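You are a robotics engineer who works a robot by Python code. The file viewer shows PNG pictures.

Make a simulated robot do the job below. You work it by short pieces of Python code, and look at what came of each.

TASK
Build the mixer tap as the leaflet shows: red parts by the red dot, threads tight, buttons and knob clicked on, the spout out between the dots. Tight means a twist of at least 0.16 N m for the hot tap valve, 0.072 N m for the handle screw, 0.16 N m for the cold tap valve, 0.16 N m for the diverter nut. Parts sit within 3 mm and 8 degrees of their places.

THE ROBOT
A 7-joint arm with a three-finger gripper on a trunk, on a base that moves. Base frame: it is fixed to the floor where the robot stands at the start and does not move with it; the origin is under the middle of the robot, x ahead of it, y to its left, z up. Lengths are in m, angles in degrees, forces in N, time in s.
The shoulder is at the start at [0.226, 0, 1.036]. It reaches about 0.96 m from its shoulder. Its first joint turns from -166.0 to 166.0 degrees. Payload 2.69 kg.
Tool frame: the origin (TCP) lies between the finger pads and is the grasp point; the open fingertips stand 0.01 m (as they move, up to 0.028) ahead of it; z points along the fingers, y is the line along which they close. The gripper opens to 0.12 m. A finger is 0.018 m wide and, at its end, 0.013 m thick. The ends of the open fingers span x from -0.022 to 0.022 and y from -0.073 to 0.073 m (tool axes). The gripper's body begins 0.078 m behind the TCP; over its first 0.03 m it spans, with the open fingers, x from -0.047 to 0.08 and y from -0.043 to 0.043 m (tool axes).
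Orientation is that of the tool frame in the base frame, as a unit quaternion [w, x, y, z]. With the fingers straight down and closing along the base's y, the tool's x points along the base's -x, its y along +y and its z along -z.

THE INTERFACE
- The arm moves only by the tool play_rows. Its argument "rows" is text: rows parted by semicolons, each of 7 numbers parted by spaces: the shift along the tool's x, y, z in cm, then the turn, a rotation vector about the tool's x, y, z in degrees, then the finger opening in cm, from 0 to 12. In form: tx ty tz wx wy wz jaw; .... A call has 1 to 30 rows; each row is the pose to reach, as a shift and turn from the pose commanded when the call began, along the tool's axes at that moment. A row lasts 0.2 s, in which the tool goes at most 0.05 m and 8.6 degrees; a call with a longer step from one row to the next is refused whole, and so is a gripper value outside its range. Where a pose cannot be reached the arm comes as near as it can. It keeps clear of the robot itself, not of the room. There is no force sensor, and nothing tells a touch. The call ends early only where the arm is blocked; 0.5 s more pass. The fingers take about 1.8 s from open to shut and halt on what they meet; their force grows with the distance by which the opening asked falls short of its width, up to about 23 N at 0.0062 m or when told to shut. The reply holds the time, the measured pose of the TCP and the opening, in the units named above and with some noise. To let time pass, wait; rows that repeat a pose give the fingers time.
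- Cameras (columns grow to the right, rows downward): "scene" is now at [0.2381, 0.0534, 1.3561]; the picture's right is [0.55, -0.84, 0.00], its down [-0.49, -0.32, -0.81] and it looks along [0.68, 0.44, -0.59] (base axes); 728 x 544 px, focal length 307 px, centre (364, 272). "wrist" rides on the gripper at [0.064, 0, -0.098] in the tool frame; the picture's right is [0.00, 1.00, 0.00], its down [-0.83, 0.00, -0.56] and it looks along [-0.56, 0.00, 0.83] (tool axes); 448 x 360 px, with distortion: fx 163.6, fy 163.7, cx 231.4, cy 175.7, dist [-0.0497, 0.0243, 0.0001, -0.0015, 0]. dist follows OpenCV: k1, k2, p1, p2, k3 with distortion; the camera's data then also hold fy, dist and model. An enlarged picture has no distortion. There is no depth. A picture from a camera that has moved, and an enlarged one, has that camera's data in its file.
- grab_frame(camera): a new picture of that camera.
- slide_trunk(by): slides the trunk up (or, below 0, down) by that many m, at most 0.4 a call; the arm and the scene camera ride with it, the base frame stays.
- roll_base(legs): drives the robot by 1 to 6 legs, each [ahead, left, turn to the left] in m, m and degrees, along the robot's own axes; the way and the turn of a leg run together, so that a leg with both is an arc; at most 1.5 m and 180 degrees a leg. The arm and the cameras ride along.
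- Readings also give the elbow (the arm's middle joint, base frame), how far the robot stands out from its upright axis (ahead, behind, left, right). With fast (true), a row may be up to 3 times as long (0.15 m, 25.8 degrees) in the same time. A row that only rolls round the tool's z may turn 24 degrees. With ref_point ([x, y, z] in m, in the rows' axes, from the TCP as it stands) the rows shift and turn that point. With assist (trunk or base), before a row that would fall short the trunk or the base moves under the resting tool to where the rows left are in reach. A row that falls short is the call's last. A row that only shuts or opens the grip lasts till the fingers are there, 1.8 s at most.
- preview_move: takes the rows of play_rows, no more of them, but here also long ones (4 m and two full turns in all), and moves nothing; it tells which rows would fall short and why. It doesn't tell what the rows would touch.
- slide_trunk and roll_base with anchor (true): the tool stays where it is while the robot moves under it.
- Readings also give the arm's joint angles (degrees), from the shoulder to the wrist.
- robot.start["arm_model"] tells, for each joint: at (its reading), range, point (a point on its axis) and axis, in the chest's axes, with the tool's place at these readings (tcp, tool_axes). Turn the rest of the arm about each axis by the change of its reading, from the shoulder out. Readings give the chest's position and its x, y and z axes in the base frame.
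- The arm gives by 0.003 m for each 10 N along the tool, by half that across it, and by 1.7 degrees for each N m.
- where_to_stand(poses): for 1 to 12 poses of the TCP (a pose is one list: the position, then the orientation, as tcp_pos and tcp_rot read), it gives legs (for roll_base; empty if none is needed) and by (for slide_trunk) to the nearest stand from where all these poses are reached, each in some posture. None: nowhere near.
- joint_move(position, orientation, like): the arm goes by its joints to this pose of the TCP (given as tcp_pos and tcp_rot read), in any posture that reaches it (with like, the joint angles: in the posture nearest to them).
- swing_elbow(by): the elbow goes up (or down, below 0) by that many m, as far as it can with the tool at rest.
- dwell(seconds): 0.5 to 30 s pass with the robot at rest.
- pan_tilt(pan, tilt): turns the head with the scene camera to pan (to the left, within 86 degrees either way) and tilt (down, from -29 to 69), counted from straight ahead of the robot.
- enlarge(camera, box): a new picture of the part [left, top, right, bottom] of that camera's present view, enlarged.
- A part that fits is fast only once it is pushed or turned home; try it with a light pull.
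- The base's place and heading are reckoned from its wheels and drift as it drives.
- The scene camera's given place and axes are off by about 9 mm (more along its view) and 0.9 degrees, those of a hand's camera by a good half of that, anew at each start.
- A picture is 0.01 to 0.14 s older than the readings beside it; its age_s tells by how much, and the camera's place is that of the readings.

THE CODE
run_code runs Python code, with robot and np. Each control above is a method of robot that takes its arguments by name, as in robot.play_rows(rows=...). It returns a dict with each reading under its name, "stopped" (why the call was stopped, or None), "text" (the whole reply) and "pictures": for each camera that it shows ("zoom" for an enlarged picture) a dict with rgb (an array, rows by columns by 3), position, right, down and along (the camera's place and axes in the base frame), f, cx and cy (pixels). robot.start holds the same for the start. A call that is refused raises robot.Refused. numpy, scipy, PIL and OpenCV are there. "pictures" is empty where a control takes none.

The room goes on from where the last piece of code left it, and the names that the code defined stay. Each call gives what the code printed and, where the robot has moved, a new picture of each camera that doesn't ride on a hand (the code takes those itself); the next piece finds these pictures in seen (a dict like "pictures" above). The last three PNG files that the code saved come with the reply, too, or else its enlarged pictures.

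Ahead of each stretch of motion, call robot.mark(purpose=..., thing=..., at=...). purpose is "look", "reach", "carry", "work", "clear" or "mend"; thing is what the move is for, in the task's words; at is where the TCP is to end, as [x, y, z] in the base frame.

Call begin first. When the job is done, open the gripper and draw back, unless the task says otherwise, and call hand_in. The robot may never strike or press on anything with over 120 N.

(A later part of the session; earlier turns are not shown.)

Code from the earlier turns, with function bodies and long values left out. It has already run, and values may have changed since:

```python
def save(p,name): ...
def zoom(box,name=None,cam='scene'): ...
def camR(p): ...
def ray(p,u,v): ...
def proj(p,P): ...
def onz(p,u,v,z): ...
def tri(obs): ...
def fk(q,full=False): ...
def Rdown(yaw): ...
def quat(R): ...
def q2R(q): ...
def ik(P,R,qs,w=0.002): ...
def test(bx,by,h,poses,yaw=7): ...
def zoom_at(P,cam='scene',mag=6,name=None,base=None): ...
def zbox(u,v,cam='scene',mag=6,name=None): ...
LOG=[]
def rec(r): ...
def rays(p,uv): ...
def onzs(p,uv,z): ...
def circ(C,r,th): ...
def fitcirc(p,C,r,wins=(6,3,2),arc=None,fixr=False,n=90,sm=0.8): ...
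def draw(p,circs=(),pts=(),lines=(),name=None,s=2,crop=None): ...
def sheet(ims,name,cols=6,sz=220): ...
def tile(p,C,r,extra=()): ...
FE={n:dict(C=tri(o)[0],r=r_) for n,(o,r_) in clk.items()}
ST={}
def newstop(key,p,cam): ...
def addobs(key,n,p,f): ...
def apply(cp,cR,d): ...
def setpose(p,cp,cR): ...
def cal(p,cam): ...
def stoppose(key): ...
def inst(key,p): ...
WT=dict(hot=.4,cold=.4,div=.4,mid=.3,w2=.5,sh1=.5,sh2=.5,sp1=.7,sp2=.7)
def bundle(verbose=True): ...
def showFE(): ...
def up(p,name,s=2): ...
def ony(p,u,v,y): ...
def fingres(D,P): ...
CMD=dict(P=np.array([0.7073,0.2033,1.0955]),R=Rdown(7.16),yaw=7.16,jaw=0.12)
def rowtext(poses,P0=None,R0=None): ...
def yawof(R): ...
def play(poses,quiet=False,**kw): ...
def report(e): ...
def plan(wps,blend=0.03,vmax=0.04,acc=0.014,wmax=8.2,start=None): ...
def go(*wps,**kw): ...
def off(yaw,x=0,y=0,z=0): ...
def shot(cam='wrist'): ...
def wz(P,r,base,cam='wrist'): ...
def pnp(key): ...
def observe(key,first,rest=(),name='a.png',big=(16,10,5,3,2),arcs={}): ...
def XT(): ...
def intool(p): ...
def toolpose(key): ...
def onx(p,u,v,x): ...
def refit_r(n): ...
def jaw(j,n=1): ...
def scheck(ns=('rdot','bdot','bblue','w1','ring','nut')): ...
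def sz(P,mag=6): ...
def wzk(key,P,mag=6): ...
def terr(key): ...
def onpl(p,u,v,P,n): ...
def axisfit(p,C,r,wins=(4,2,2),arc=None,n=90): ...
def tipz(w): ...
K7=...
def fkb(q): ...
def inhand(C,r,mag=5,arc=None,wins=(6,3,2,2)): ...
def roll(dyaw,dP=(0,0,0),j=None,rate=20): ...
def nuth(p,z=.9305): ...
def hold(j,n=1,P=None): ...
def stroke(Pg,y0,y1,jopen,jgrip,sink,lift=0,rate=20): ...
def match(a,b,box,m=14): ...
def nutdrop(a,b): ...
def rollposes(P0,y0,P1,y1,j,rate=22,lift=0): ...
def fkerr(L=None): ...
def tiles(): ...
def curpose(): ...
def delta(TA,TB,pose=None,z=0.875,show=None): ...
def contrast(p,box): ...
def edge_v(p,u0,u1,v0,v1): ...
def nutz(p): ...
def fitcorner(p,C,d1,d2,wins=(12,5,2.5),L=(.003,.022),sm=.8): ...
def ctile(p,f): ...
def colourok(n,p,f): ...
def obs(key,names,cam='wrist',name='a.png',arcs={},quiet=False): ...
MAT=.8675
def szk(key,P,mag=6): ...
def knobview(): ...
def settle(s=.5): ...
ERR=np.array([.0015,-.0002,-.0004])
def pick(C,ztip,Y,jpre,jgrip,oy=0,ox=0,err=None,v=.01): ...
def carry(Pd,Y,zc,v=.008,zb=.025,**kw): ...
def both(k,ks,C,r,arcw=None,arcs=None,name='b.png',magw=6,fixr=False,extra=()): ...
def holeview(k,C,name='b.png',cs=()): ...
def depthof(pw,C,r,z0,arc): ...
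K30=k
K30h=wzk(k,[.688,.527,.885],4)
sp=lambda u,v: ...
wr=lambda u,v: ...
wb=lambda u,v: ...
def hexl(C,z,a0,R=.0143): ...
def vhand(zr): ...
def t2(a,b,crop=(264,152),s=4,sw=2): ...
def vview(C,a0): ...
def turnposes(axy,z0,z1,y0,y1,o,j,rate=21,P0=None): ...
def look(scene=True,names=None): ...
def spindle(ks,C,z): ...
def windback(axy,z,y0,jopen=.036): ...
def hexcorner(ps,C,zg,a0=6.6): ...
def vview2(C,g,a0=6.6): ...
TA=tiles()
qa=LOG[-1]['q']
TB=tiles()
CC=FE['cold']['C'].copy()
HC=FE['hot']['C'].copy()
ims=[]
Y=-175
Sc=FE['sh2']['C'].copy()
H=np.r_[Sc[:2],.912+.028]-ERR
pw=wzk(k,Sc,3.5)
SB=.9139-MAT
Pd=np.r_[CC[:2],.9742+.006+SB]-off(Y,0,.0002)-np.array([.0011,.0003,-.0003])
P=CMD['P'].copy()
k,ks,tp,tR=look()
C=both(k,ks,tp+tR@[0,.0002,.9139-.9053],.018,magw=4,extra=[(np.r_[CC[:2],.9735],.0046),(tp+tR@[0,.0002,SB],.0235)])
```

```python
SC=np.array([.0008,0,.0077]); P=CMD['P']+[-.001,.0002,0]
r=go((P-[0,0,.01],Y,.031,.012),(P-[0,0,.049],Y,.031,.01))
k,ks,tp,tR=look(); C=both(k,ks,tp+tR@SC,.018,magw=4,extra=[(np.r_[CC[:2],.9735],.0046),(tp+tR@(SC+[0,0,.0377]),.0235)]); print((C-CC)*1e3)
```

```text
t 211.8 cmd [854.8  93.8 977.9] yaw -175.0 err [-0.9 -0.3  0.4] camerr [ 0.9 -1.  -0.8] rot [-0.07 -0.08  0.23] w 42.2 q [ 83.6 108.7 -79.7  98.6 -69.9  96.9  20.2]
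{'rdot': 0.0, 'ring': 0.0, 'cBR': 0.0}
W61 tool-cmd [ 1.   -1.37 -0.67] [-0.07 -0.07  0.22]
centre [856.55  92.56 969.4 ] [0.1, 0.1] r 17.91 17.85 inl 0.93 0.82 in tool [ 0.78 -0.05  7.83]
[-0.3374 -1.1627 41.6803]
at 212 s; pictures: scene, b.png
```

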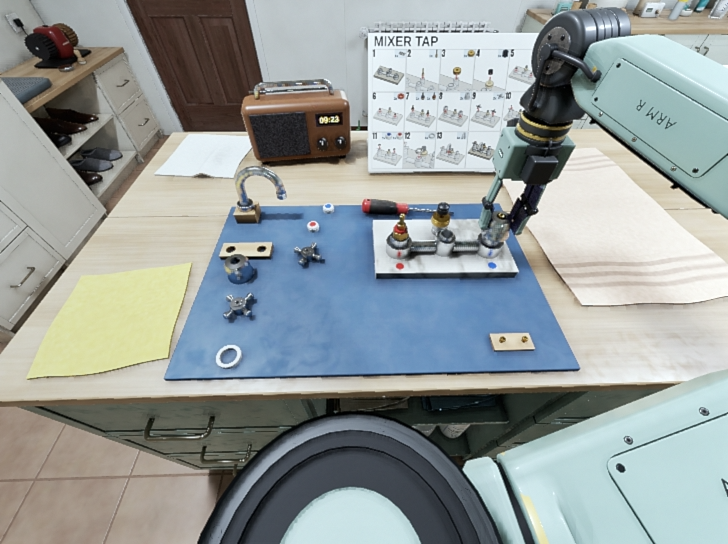

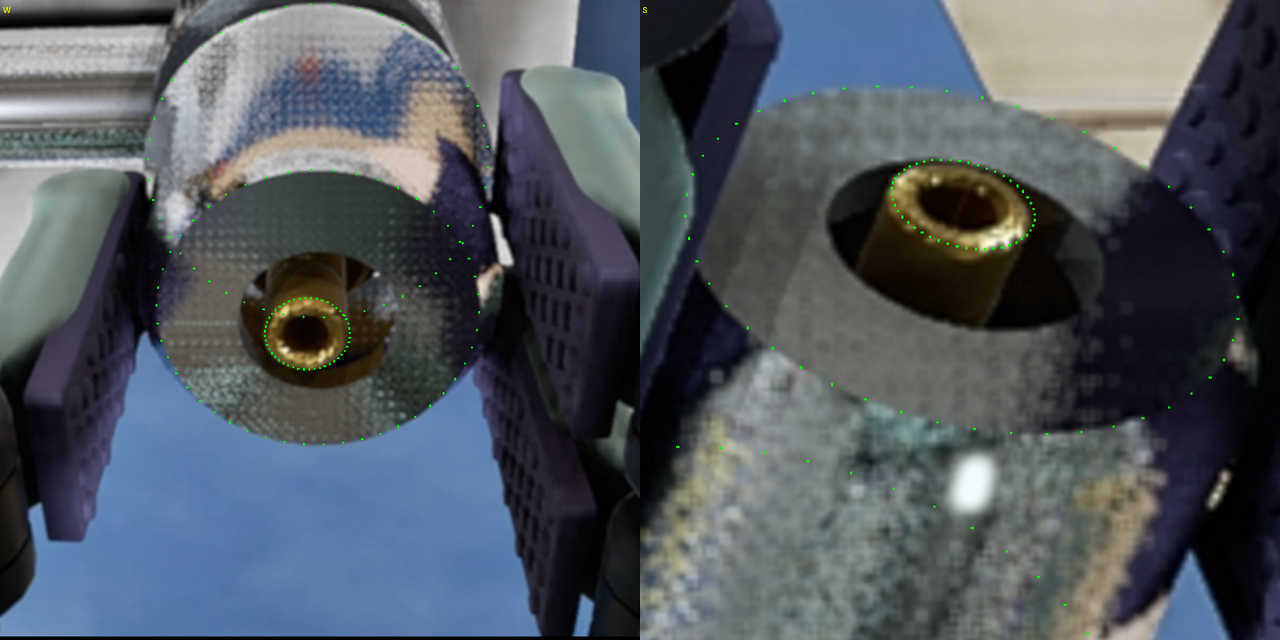

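```python
P=CMD['P']+[.0002,.0009,0]
r=go((P-[0,0,.002],Y,.031,.003),(P-[0,0,.021],Y,.031,.004))
k,ks,tp,tR=look(); C=both(k,ks,tp+tR@SC,.018,magw=4,extra=[(np.r_[CC[:2],.9735],.0046),(tp+tR@(SC+[0,0,.0377]),.0235)]); print((C-CC)*1e3,'skirt z',C[2]-.0377); save(szk(ks,CC),'c.png')
```

```text
t 213.3 cmd [855.   94.7 956.9] yaw -175.0 err [-0.2 -0.6  2.7] camerr [ 1.7 -0.6  2.5] rot [ 0.02 -0.18  0.25] w 42.2 q [ 83.6 107.4 -81.1 100.1 -71.3  95.3  20.9]
{'rdot': 0.0, 'cBR': 0.1}
W62 tool-cmd [ 1.01 -0.57  1.92] [ 0.01 -0.16  0.23]
centre [856.73  94.29 951.07] [0.1, 0.1] r 17.9 17.91 inl 0.87 0.84 in tool [ 0.75 -0.08  7.75]
[-0.1519  0.5727 23.3492] skirt z 0.9133729390420496
at 213 s; pictures: scene, b.png, c.png
```

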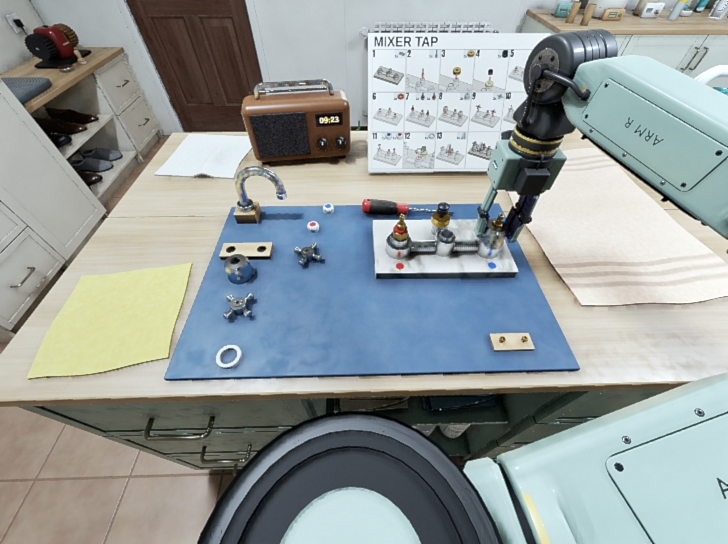

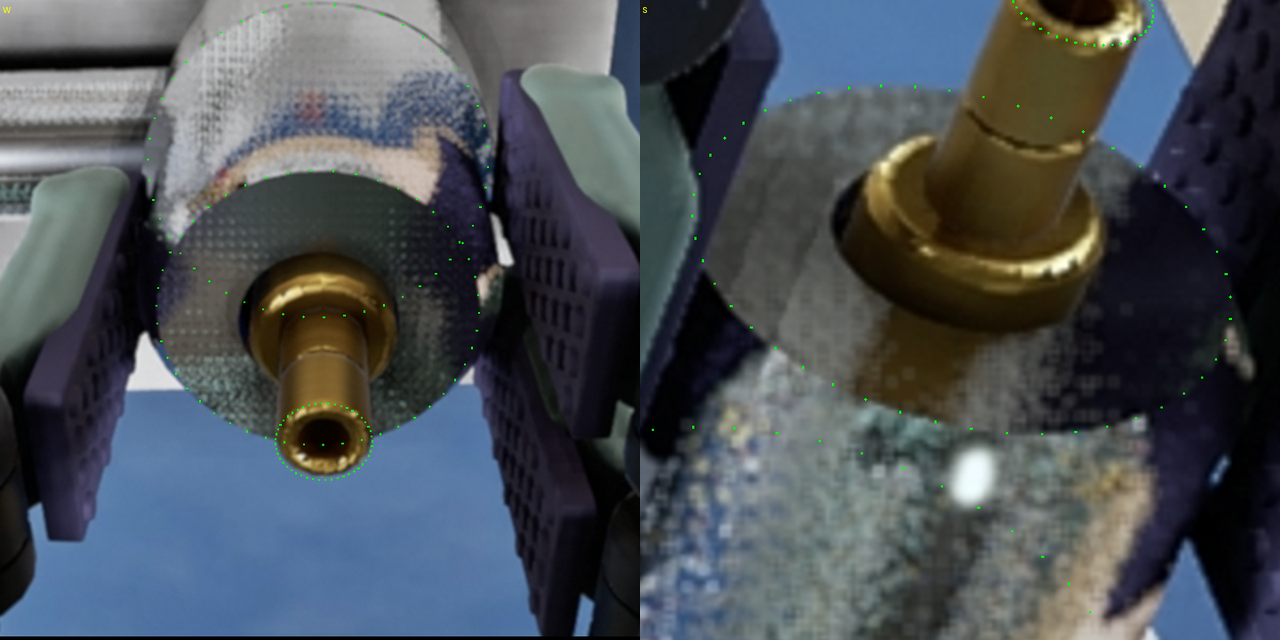

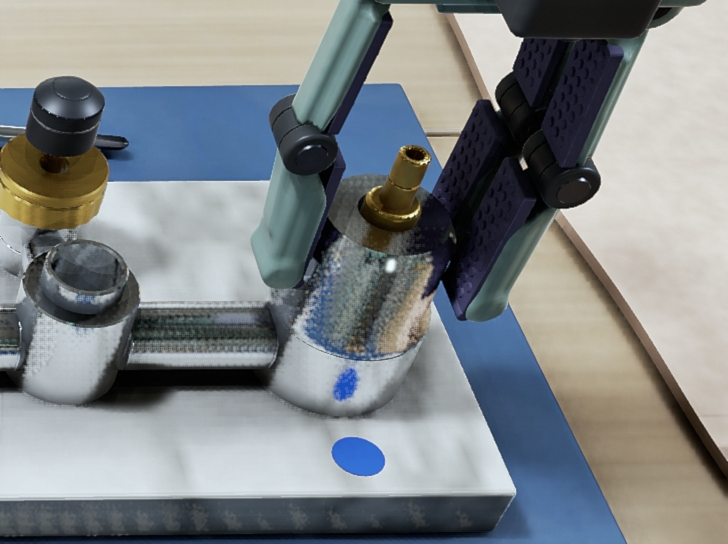

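```python
robot.mark(purpose='clear',thing='shroud for the cold side',at=list(CMD['P']+[0,0,.06]))
r=play(hold(.056),quiet=True); Sc=FE['sh1']['C'].copy()
robot.mark(purpose='reach',thing='shroud for the hot side',at=list(np.r_[Sc[:2],.914]))
H=np.r_[Sc[:2],.912+.028]-np.array([.0008,-.0004,-.0006]); P=CMD['P'].copy()
r=go((np.r_[P[:2],1.028],Y,.058,.025),(np.r_[.79,.30,1.02],Y,.058),(np.r_[H[:2],.985],Y,.058),(H,Y,.058,.012),blend=.02)
k,ks,tp,tR=look(scene=False,names=['sh1','ring']); print(tR.T@(Sc-tp)); pw=wzk(k,Sc,3.5); f=fitcirc(pw,Sc,.018,wins=(8,4,2)); print(tR.T@(f['C']-tp),f['r']); draw(pw,[(f['C'],.018),(np.r_[f['C'][:2],MAT],.0235)],name='b.png'); K63=k; K63h=wzk(k,[.688,.527,.885],5)
```

```text
t 218.4 cmd [763.9 551.3 940.6] yaw -175.0 err [ 0.8 -0.2 -0.1] camerr [ 1.3  0.3 -1.5] rot [-0.04  0.13  0.17] w 57.7 q [ 30.4 110.1 -82.2 111.2 -68.4  89.8  84.3]
{'ring': 0.1}
W63 tool-cmd [ 1.72 -0.65 -1.75] [-0.07  0.1   0.22]
[-0.0008 -0.0004  0.0336]
[-0.0007 -0.0004  0.0336] 0.017846279684435796
at 218 s; pictures: scene, b.png
```

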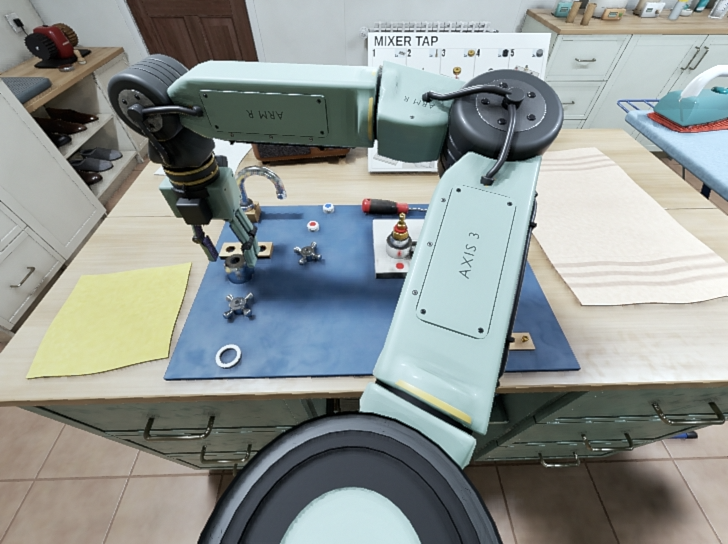

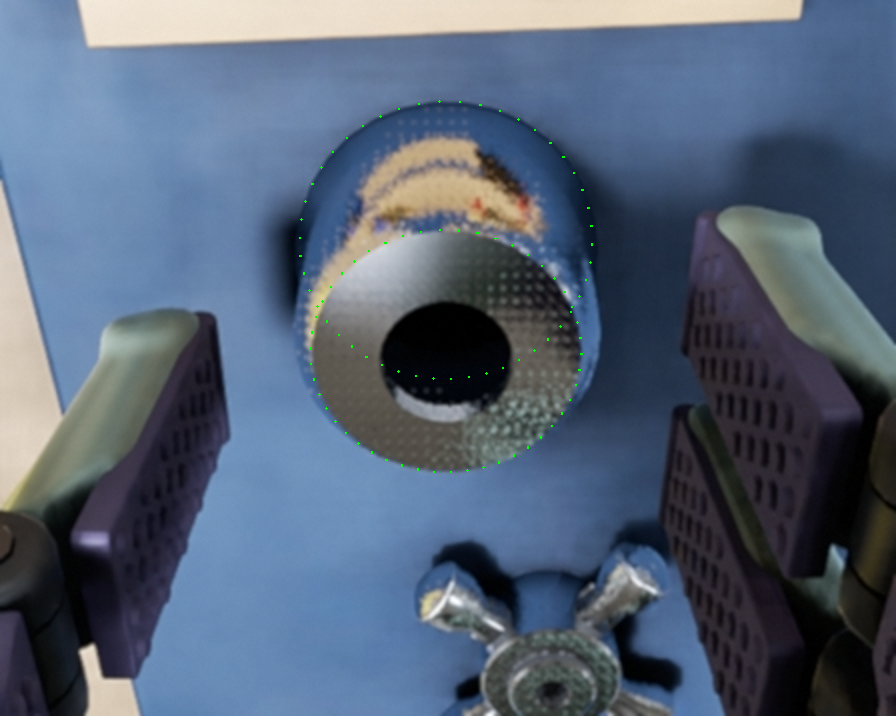

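```python
r=pick(f['C'],.8855,Y,.052,.031,oy=.0002,err=np.array([.0013,-.0005,-.0008]),v=.012)
Pd=np.r_[HC[:2],.932+SB]-off(Y,0,.0002)-np.array([.0016,-.0002,-.0005])
robot.mark(purpose='carry',thing='shroud for the hot side',at=list(np.r_[HC[:2],.913+SB]))
P=CMD['P'].copy()
r=go((np.r_[P[:2],1.0],Y,.031,.03),(np.r_[Pd[:2],1.05],Y,.031,.035),(np.r_[Pd[:2],1.012],Y,.031,.01),(Pd,Y,.031,.01),blend=.018)
k,ks,tp,tR=look(); C=both(k,ks,tp+tR@[0,.0002,.008],.018,magw=4,extra=[(np.r_[HC[:2],.9735],.0046),(tp+tR@[0,.0002,.0457],.0235)]); print((C-HC)*1e3)
```

```text
t 220.2 cmd [763.5 551.6 914.7] yaw -175.0 err [-0.3 -1.7  0.3] camerr [ 1.  -0.9  0.3] rot [-0.07  0.17  0.16] w 42.1 q [ 30.3 108.6 -84.6 112.7 -70.7  87.7  85. ]
t 224.4 cmd [835.7 263.  978.9] yaw -175.0 err [-0.4  1.  -0.4] camerr [0.9 1.5 0.1] rot [-0.06  0.12  0.23] w 42.1 q [ 69.2 104.7 -72.7 110.7 -69.8 100.5  47.8]
{'bdot': 0.1, 'bred': 0.2, 'ring': 0.5, 'cBL': 0.1}
W64 tool-cmd [ 0.75  0.26 -1.25] [-0.13  0.12  0.22]
centre [836.45 263.13 968.65] [0.2, 0.2] r 17.86 18.04 inl 0.89 0.99 in tool [0.01 0.13 9.  ]
[-0.8685  0.5035 40.964 ]
at 224 s; pictures: scene, b.png
```

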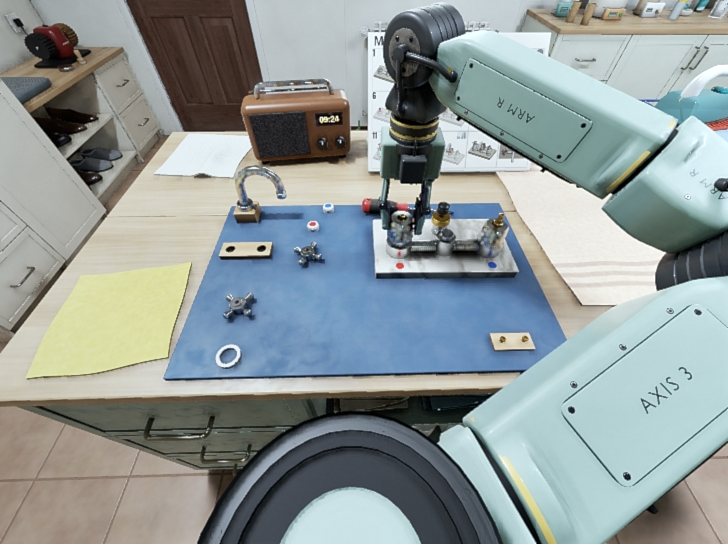

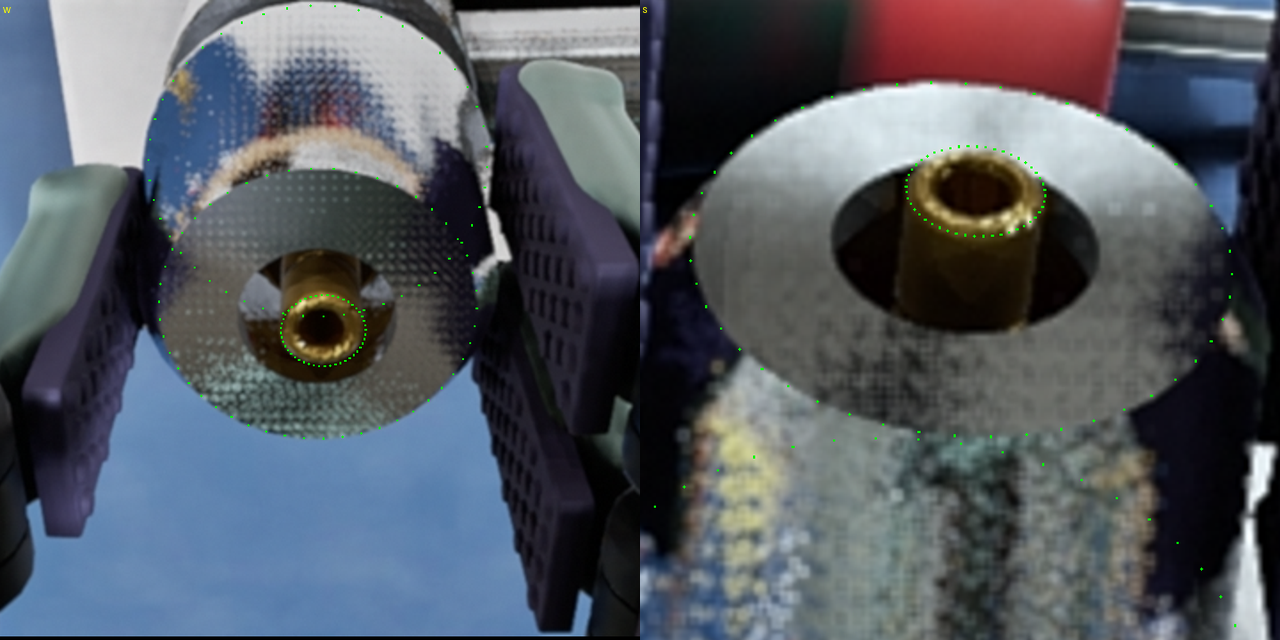

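```python
SC=np.array([0,.0001,.009]); P=CMD['P']+[.0005,-.0004,0]
r=go((P-[0,0,.002],Y,.031,.003),(P-[0,0,.020],Y,.031,.004))
k,ks,tp,tR=look(); C=both(k,ks,tp+tR@SC,.018,magw=4,extra=[(np.r_[HC[:2],.9735],.0046),(tp+tR@(SC+[0,0,.0377]),.0235)]); print((C-HC)*1e3,'skirt z',C[2]-.0377); save(szk(ks,HC),'c.png')
ph1=szk(ks,[.688,.527,.885]); ph2=szk(ks,[.82,.44,.885])
sheet([(n,draw(p,crop=[254,162,474,382],s=3)) for n,p in (('h1',ph1),('h2',ph2))],'a.png',cols=2,sz=660)
```

```text
t 225.8 cmd [836.2 262.6 958.9] yaw -175.0 err [ 0.2 -0.6  1.1] camerr [ 1.3 -0.8  2. ] rot [-0.02  0.03  0.2 ] w 42.1 q [ 69.3 103.5 -74.4 111.7 -71.5  99.1  47.9]
{'bdot': 0.1, 'bred': 0.2, 'ring': 0.3, 'cBL': 0.4}
W65 tool-cmd [ 1.64 -0.43  1.27] [-0.05  0.07  0.18]
centre [837.84 262.16 951.17] [0.1, 0.1] r 17.88 17.94 inl 0.87 0.92 in tool [0.02 0.03 9.01]
[ 0.5254 -0.4659 23.4861] skirt z 0.9134683057937459
at 226 s; pictures: scene, b.png, c.png, a.png
```

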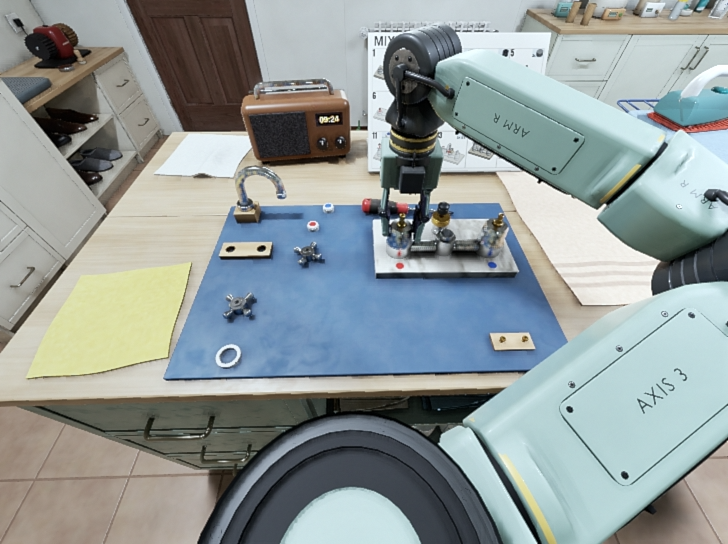

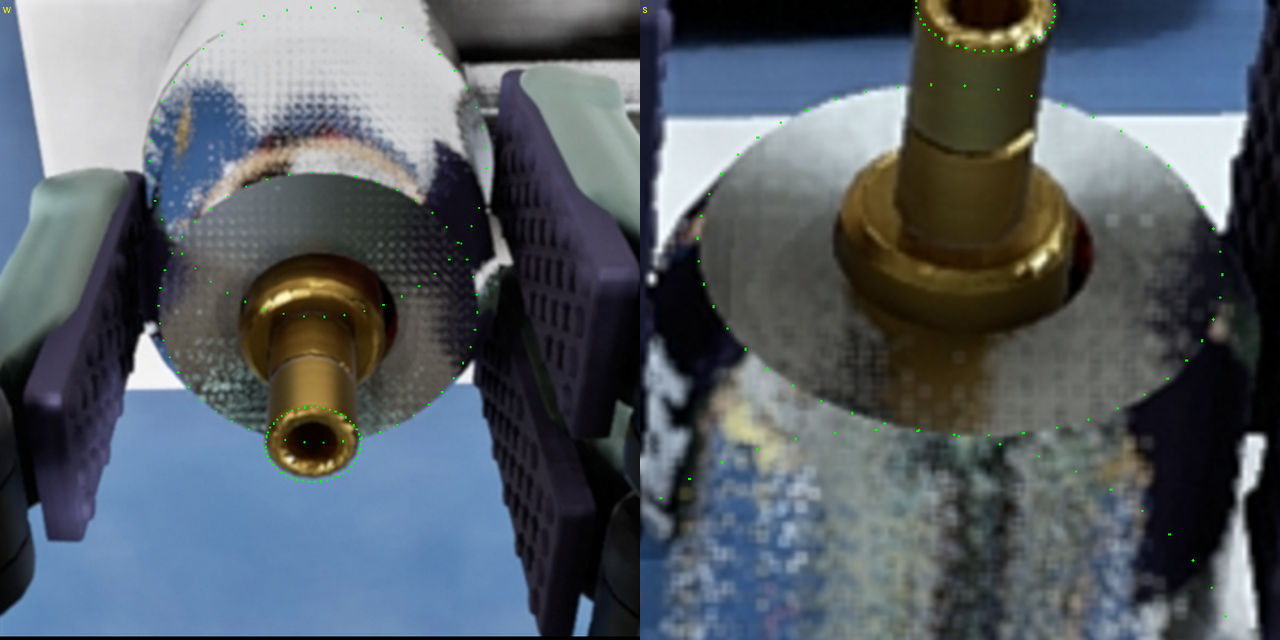

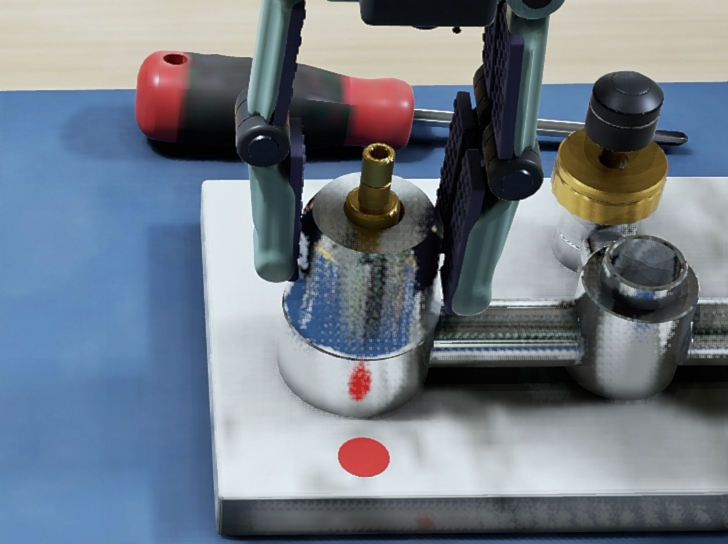

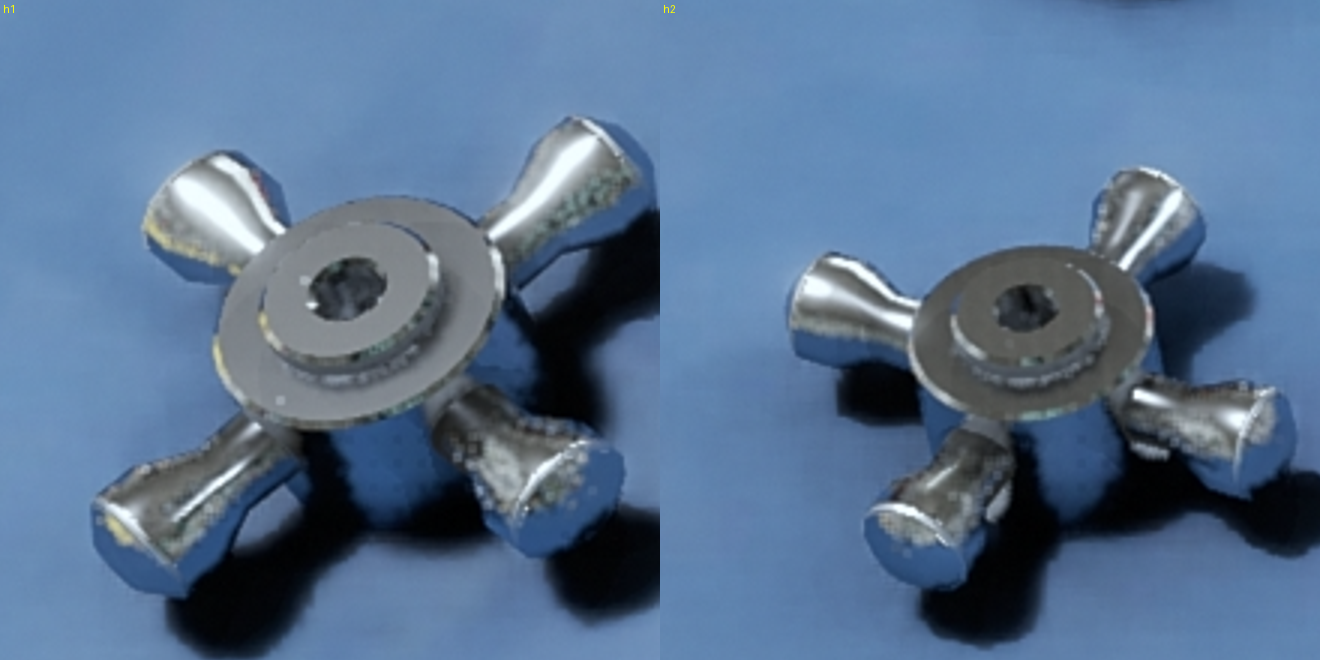

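```python
w30,w7h=inst(K30,K30h),inst('W7',K7['h2']); s_=lambda p,u,v:(p,254+u/3,162+v/3)
HD={}
for n,ps_,pw_,a,b in (('h1',ph1,w30,(347,287),(237,182)),('h2',ph2,w7h,(367,305),(44+245*.6,288*.6))):
    P,e=tri([s_(ps_,*a),(pw_,*b)]); print(n,'hole',P,e); cs=[]
    for dz,r_ in ((0,.008),(-.0035,.0135),(0,.0033)):
        f=fitcirc(pw_,P+[0,0,dz],r_,wins=(5,3,2)); g=fitcirc(ps_,P+[0,0,dz],r_,wins=(4,2,2)); Q,e=tri([(pw_,*f['uv']),(ps_,*g['uv'])]); print('  ',(Q*1e3).round(1),e,round(f['r']*1e3,2),round(g['r']*1e3,2),round(f['inl'],2),round(g['inl'],2)); cs.append((Q,g['r']))
    HD[n]=dict(C=cs[0][0],cs=cs)
for n,o in (('h1',[[s_(ph1,607,165),(w30,315,85)],[s_(ph1,200,210),(w30,156.5,102.5)],[s_(ph1,545,490),(w30,289,227.5)]]),('h2',[[s_(ph2,488,215),(w7h,44+272*.6,485*.6)],[s_(ph2,165,308),(w7h,44+497*.6,375*.6)],[s_(ph2,592,440),(w7h,44+55*.6,178*.6)]])):
    for x in o:
        P,e=tri(x); d=P-HD[n]['C']; print(n,(P*1e3).round(1),e,'r %.1f ang %.1f'%(np.hypot(*d[:2])*1e3,np.degrees(np.arctan2(d[1],d[0]))))
def arms(C,z,a0,r0=.013,r1=.033): return [[np.r_[C[:2]+r*np.array([np.cos(np.radians(a0+90*i)),np.sin(np.radians(a0+90*i))]),z] for r in (r0,r1)] for i in range(4)]
```

```text
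h1 hole [0.6901 0.5248 0.8893] [0.0, 0.0]
   [689.9 524.8 889.1] [0.0, 0.0] 7.89 7.35 0.9 0.97
   [689.7 524.6 885.9] [0.0, 0.0] 12.99 13.0 0.94 0.82
   [689.9 524.7 889.2] [0.1, 0.1] 2.85 3.49 0.69 0.86
h2 hole [0.8195 0.4354 0.8898] [0.2, 0.2]
   [819.4 435.9 890.1] [0.5, 0.5] 7.77 8.18 0.79 0.64
   [819.3 435.4 885.8] [0.1, 0.1] 12.86 12.97 0.8 0.96
   [819.3 435.4 889.6] [0.0, 0.0] 3.38 3.42 0.79 0.71
h1 [712.  510.7 879.7] [0.3, 0.3] r 26.2 ang -32.5
h1 [703.1 546.3 880.5] [0.6, 0.6] r 25.3 ang 58.5
h1 [675.6 502.9 881.5] [0.5, 0.5] r 26.1 ang -123.2
h2 [843.2 428.4 880.3] [0.2, 0.2] r 24.9 ang -17.3
h2 [826.  460.  880.4] [0.3, 0.3] r 25.0 ang 74.6
h2 [811.8 410.7 879.9] [0.0, 0.0] r 26.3 ang -106.8
at 226 s; pictures: none, as the robot has not moved
```

```python
robot.mark(purpose='clear',thing='shroud for the hot side',at=list(CMD['P']+[0,0,.06]))
r=play(hold(.056),quiet=True)
H2=np.array([.8193,.4354,.8895]); H1=np.array([.6898,.5247,.8893]); Y=-198
FE['hh']=dict(C=np.r_[HC[:2]+[.0005,-.0005],.9511],r=.0179)
robot.mark(purpose='reach',thing='handle for the hot side',at=list(H2+[0,0,.026]))
H=H2+[0,0,.008+.030]-np.array([.0013,-.0004,-.0006]); P=CMD['P'].copy()
r=go((np.r_[P[:2],1.025],-175,.056,.025),(np.r_[H[:2],1.0],Y,.03),(H,Y,.026,.012),blend=.018)
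k,ks,tp,tR=look(names=['bred','bblue','cFL','cBL','ring']); up(ST[k]['full'],'w.png',2)
pw=wzk(k,H2,4); f=fitcirc(pw,H2-[0,0,.0036],.013,wins=(8,4,2)); print(tR.T@(f['C']-tp),f['r'],f['inl'],f['C']-H2); draw(pw,[(f['C'],f['r']),(f['C']+[0,0,.0036],.008)],lines=arms(f['C'],.880,-16.5),name='b.png');
```

```text
t 229.8 cmd [818.  435.8 928.1] yaw -198.0 err [-1.8 -1.4 -2.1] camerr [-0.2 -1.5 -2.9] rot [ 0.04 -0.11  0.09] w 26.8 q [ 47.9 107.7 -81.8 113.6 -70.6  90.   92.2]
{'bred': 0.0, 'ring': 0.2}
W66 tool-cmd [-0.13 -2.66 -2.34] [ 0.01 -0.09  0.17]
[ 0.0011 -0.0024  0.0399] 0.012807688128630087 0.7888888888888889 [ 0.0004 -0.0003 -0.0036]
at 230 s; pictures: scene, w.png, b.png
```

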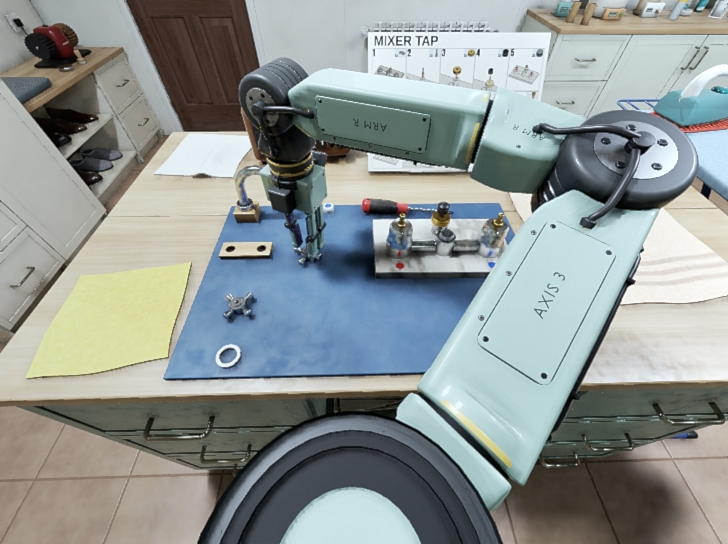

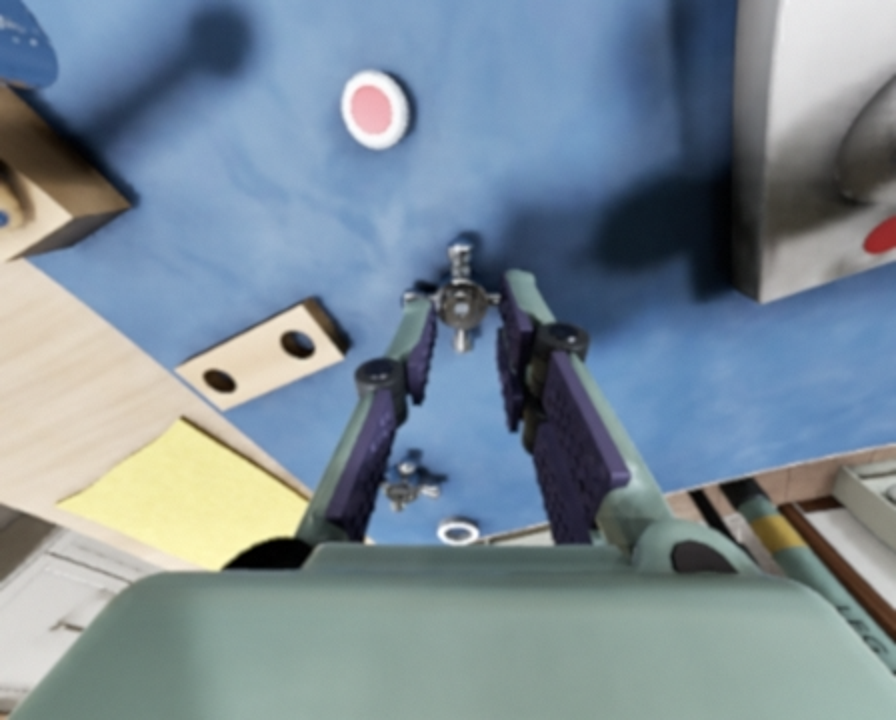

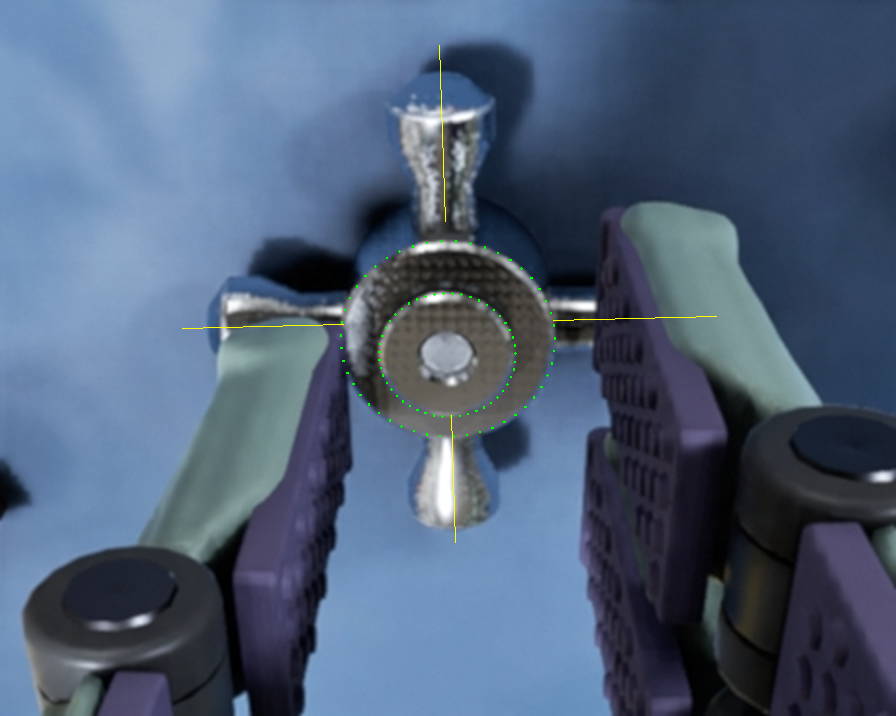

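```python
Hc=f['C']+[0,0,.0036]; P=np.r_[Hc[:2],.886+.0297]-off(Y,0,.0005)-np.array([.0007,-.0013,-.0003])
r=go((P,Y,.024,.004))
k,ks,tp,tR=look(names=['bred','bblue','cFL','cBL','ring']); pw=wzk(k,H2,5); f=fitcirc(pw,Hc,.008,wins=(10,4,2)); print(tR.T@(f['C']-tp),f['r'],f['inl']); draw(pw,[(f['C'],f['r'])],name='b.png');
```

```text
t 231.0 cmd [819.2 436.9 916. ] yaw -198.0 err [-1.3 -2.9  0.1] camerr [-0.1 -2.2 -1.8] rot [ 0.08 -0.22  0.24] w 25.1 q [ 47.5 107.  -83.1 113.9 -71.8  89.1  92.5]
{'bred': 0.0}
W67 tool-cmd [-0.07 -1.91 -1.75] [ 0.09 -0.23  0.24]
[ 0.001  -0.0005  0.0248] 0.00794012763010392 0.9111111111111111
at 231 s; pictures: scene, b.png
```

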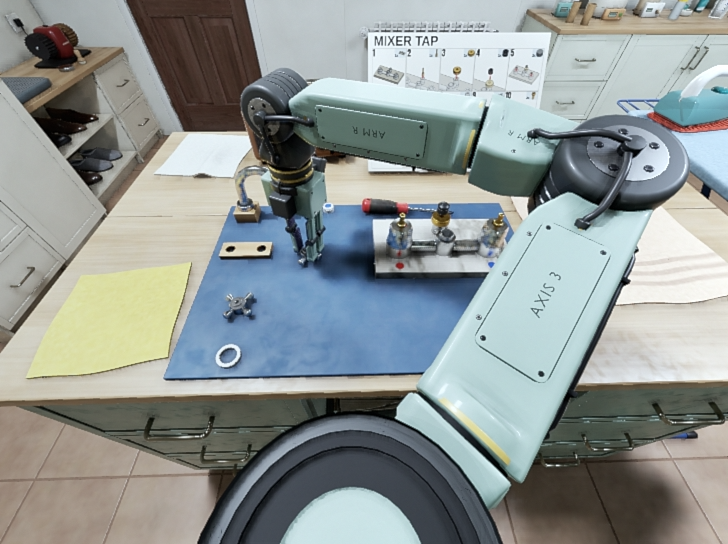

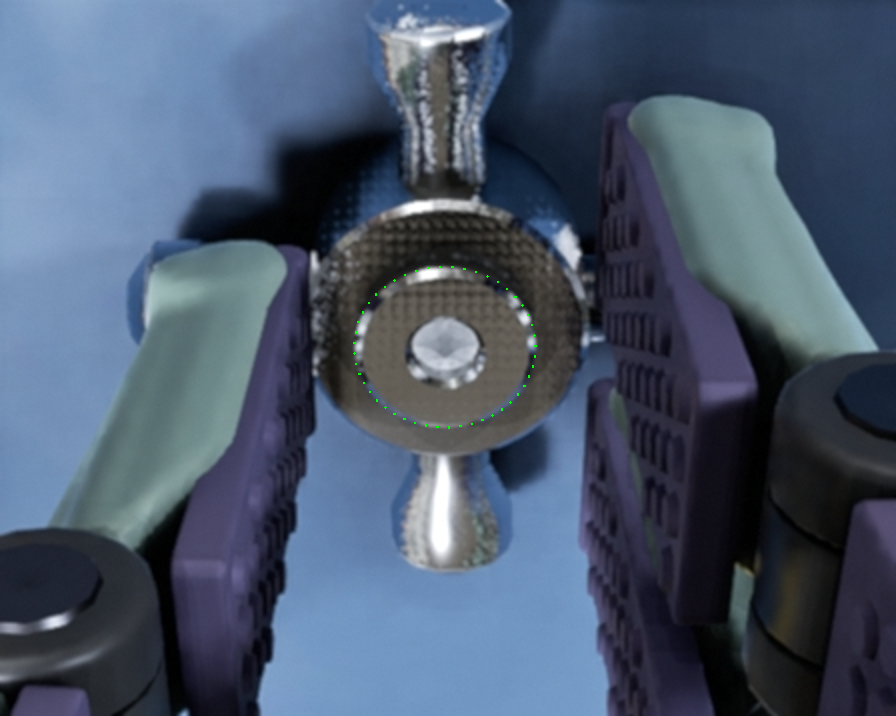

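```python
FE['h2']=dict(C=np.array([.8193,.4354,.8859]),r=.0129); WT['h2']=.6
g=fitcirc(pw,Hc-[0,0,.0036],.0129,wins=(10,4,2),arc=[(-70,40),(110,220)]); print(tR.T@(g['C']-tp),g['r'],g['inl'])
ps=szk(ks,H2); cor=[tp+tR@np.array([x,y,.0284]) for x,y in ((-.0087,-.0125),(.0087,-.0125),(-.0217,.0125),(-.0043,.0125))]
draw(ps,[(H2,.008),(H2-[0,0,.0036],.013)],pts=cor,crop=[264,172,464,372],s=5,name='c.png'); print(fkerr())
```

```text
[ 0.0007 -0.0005  0.0283] 0.012807041102897158 0.8222222222222222
(array([-1.3, -1.3, -0.4]), array([ 0.1 , -0.13, -0.03]))
at 231 s; pictures: c.png
```

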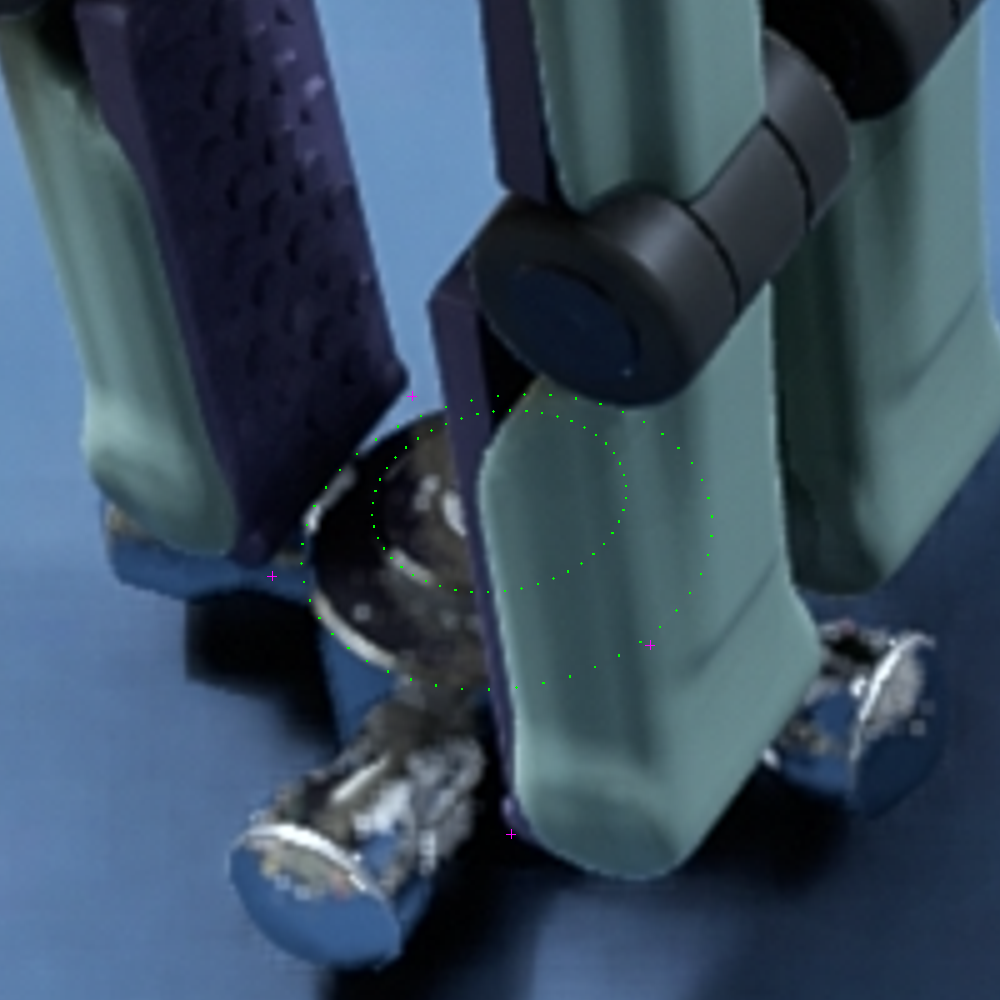

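```python
del FE['h2']
r=play(hold(.007,2)); pw,f=inhand([0,.0005,.026],.008,mag=5,arc=[(-50,50),(130,230)]); up(pw,'a.png')
if .0135<r['width']<.0175:
    Y=-175.1; HB=.0296+.0185; ST_=.9742
    Pd=np.r_[HC[:2],ST_+.004+HB]-off(Y,0,.0005)-np.array([.0013,-.0002,-.0005])
    robot.mark(purpose='carry',thing='handle for the hot side',at=list(Pd-[0,0,.018]))
    P=CMD['P'].copy()
    r=go((P+[0,0,.012],-198,.007,.008),(np.r_[P[:2],1.02],-194,.007,.03),(np.r_[Pd[:2],1.048],Y,.007,.03),(Pd,Y,.007,.006),blend=.02)
    k,ks,tp,tR=look(); C=both(k,ks,tp+tR@[0,.0005,.026],.008,magw=4.5,extra=[(np.r_[HC[:2],.9735],.0046),(tp+tR@[0,.0005,HB],.013)]); print((C-HC)*1e3); save(szk(ks,C-[0,0,.02]),'c.png')
```

```text
t 232.0 cmd [819.2 436.9 916. ] yaw -198.0 err [-1.4 -3.1  0.4] camerr [-0.3 -2.3 -1.6] rot [ 0.1  -0.29  0.24] w 14.2 q [ 47.6 107.  -83.  114.  -71.8  89.1  92.5]
in hand [ 0.5   0.76 26.  ] r 8.01 0.93
t 235.7 cmd [ 836.   263.3 1026.8] yaw -175.1 err [-0.3  0.2  0. ] camerr [ 1.2 -0.5 -0.9] rot [-0.11 -0.17  0.14] w 14.2 q [ 68.  107.3 -68.  106.4 -66.6 105.1  47.3]
{'bdot': 0.1, 'bred': 0.2, 'ring': 0.2, 'cBR': 0.2, 'cBL': 0.3}
W68 tool-cmd [ 0.79 -0.56 -0.79] [-0.2  -0.14  0.17]
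centre [ 837.49  261.66 1000.21] [0.2, 0.2] r 7.96 7.87 inl 0.71 0.67 in tool [ 0.58  1.07 25.81]
[ 0.1784 -0.9656 72.5283]
at 236 s; pictures: scene, a.png, b.png, c.png
```

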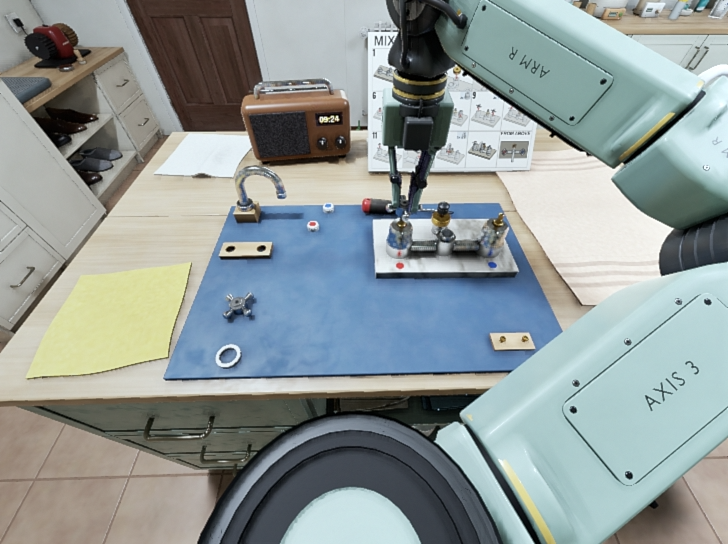

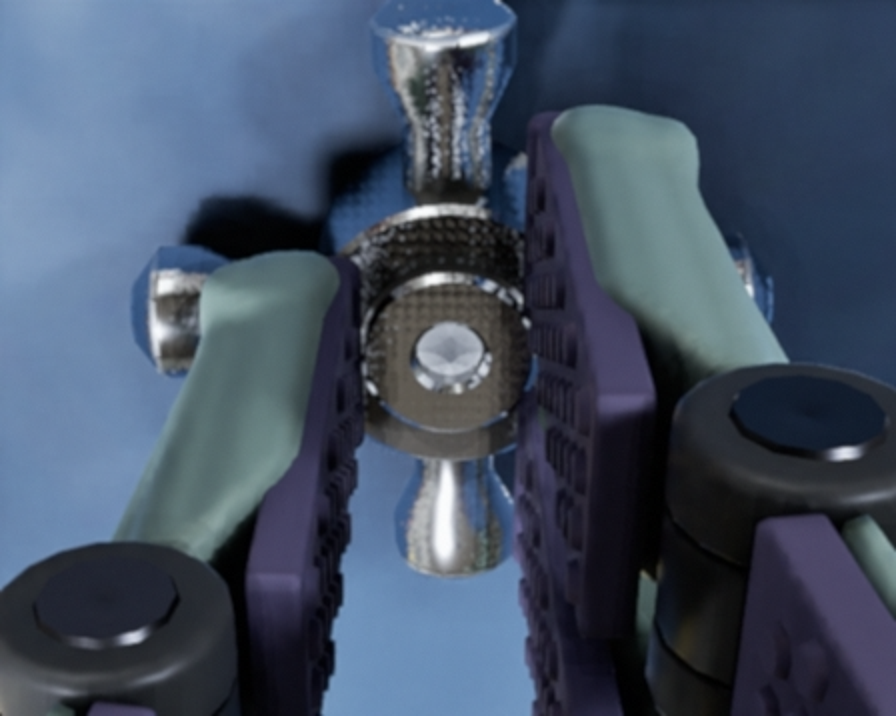

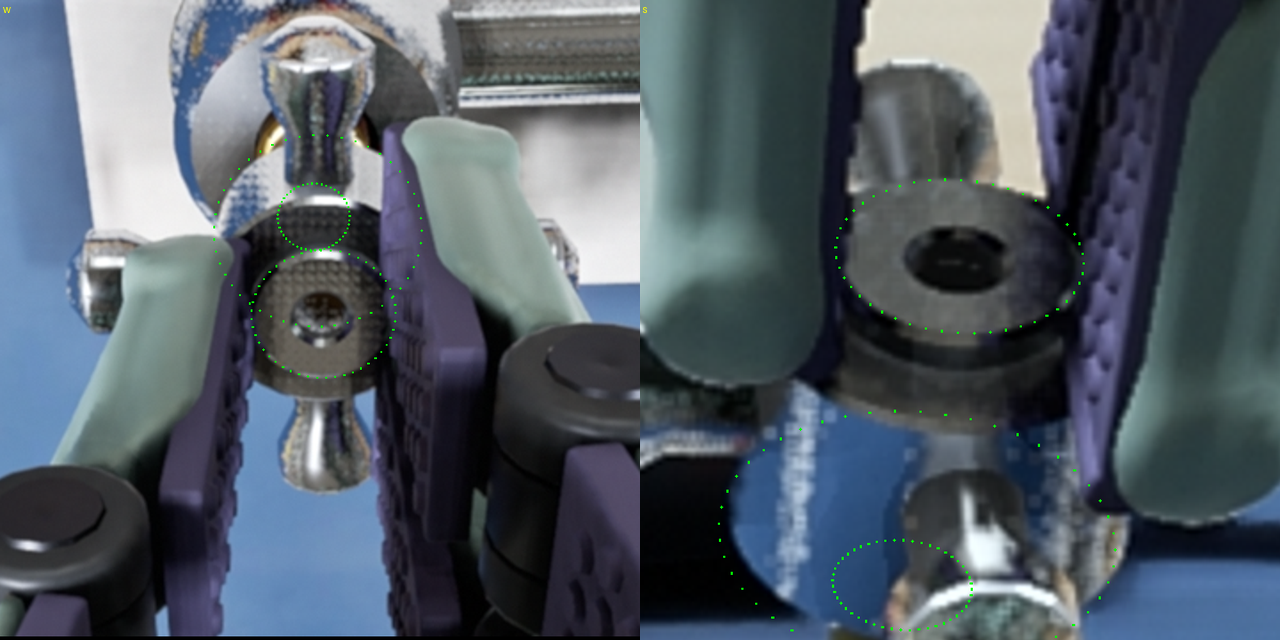

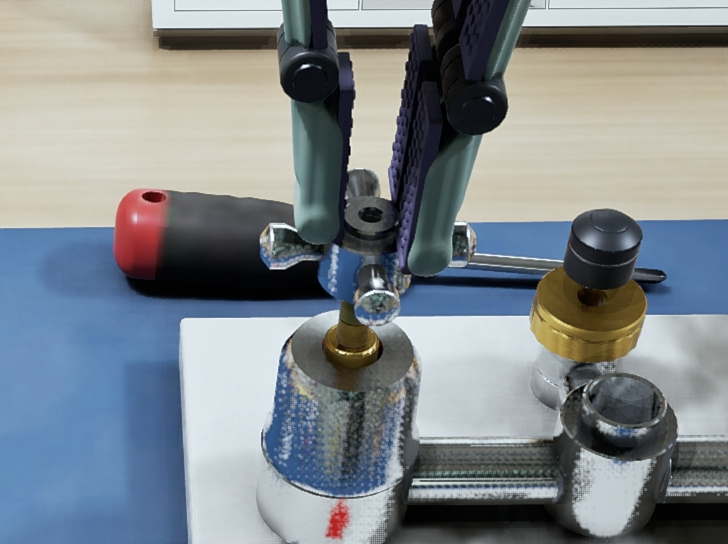

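```python
HT=np.array([.0006,.001,.0258]); P=CMD['P']+[-.0004,.0007,0]
r=go((P-[0,0,.002],Y,.007,.003),(P-[0,0,.011],Y,.007,.003))
def hview(AX):
    global k,ks,tp,tR
    k,ks,tp,tR=look(); C=both(k,ks,tp+tR@HT,.008,magw=4.5,extra=[(tp+tR@(HT+[0,0,.022]),.013)]); print((C-AX)*1e3,'top z',C[2].round(4)); save(szk(ks,C-[0,0,.02]),'c.png'); return C
C=hview(HC)
```

```text
t 237.0 cmd [ 835.6  264.  1015.8] yaw -175.1 err [-0.3 -0.6  1.3] camerr [ 1.4 -1.2  0.5] rot [-0.32 -0.07  0.19] w 14.2 q [ 68.  106.7 -68.8 107.5 -67.3 104.3  47.8]
{'bdot': 0.2, 'bred': 0.1, 'ring': 0.3, 'cBR': 0.1, 'cBL': 0.5}
W69 tool-cmd [1.17 0.61 0.06] [-0.3  -0.12  0.18]
centre [837.53 263.48 990.07] [0.1, 0.1] r 8.04 7.95 inl 0.7 0.69 in tool [ 0.64  1.08 25.8 ]
[ 0.2099  0.8532 62.3856] top z 0.9901
at 237 s; pictures: scene, b.png, c.png
```

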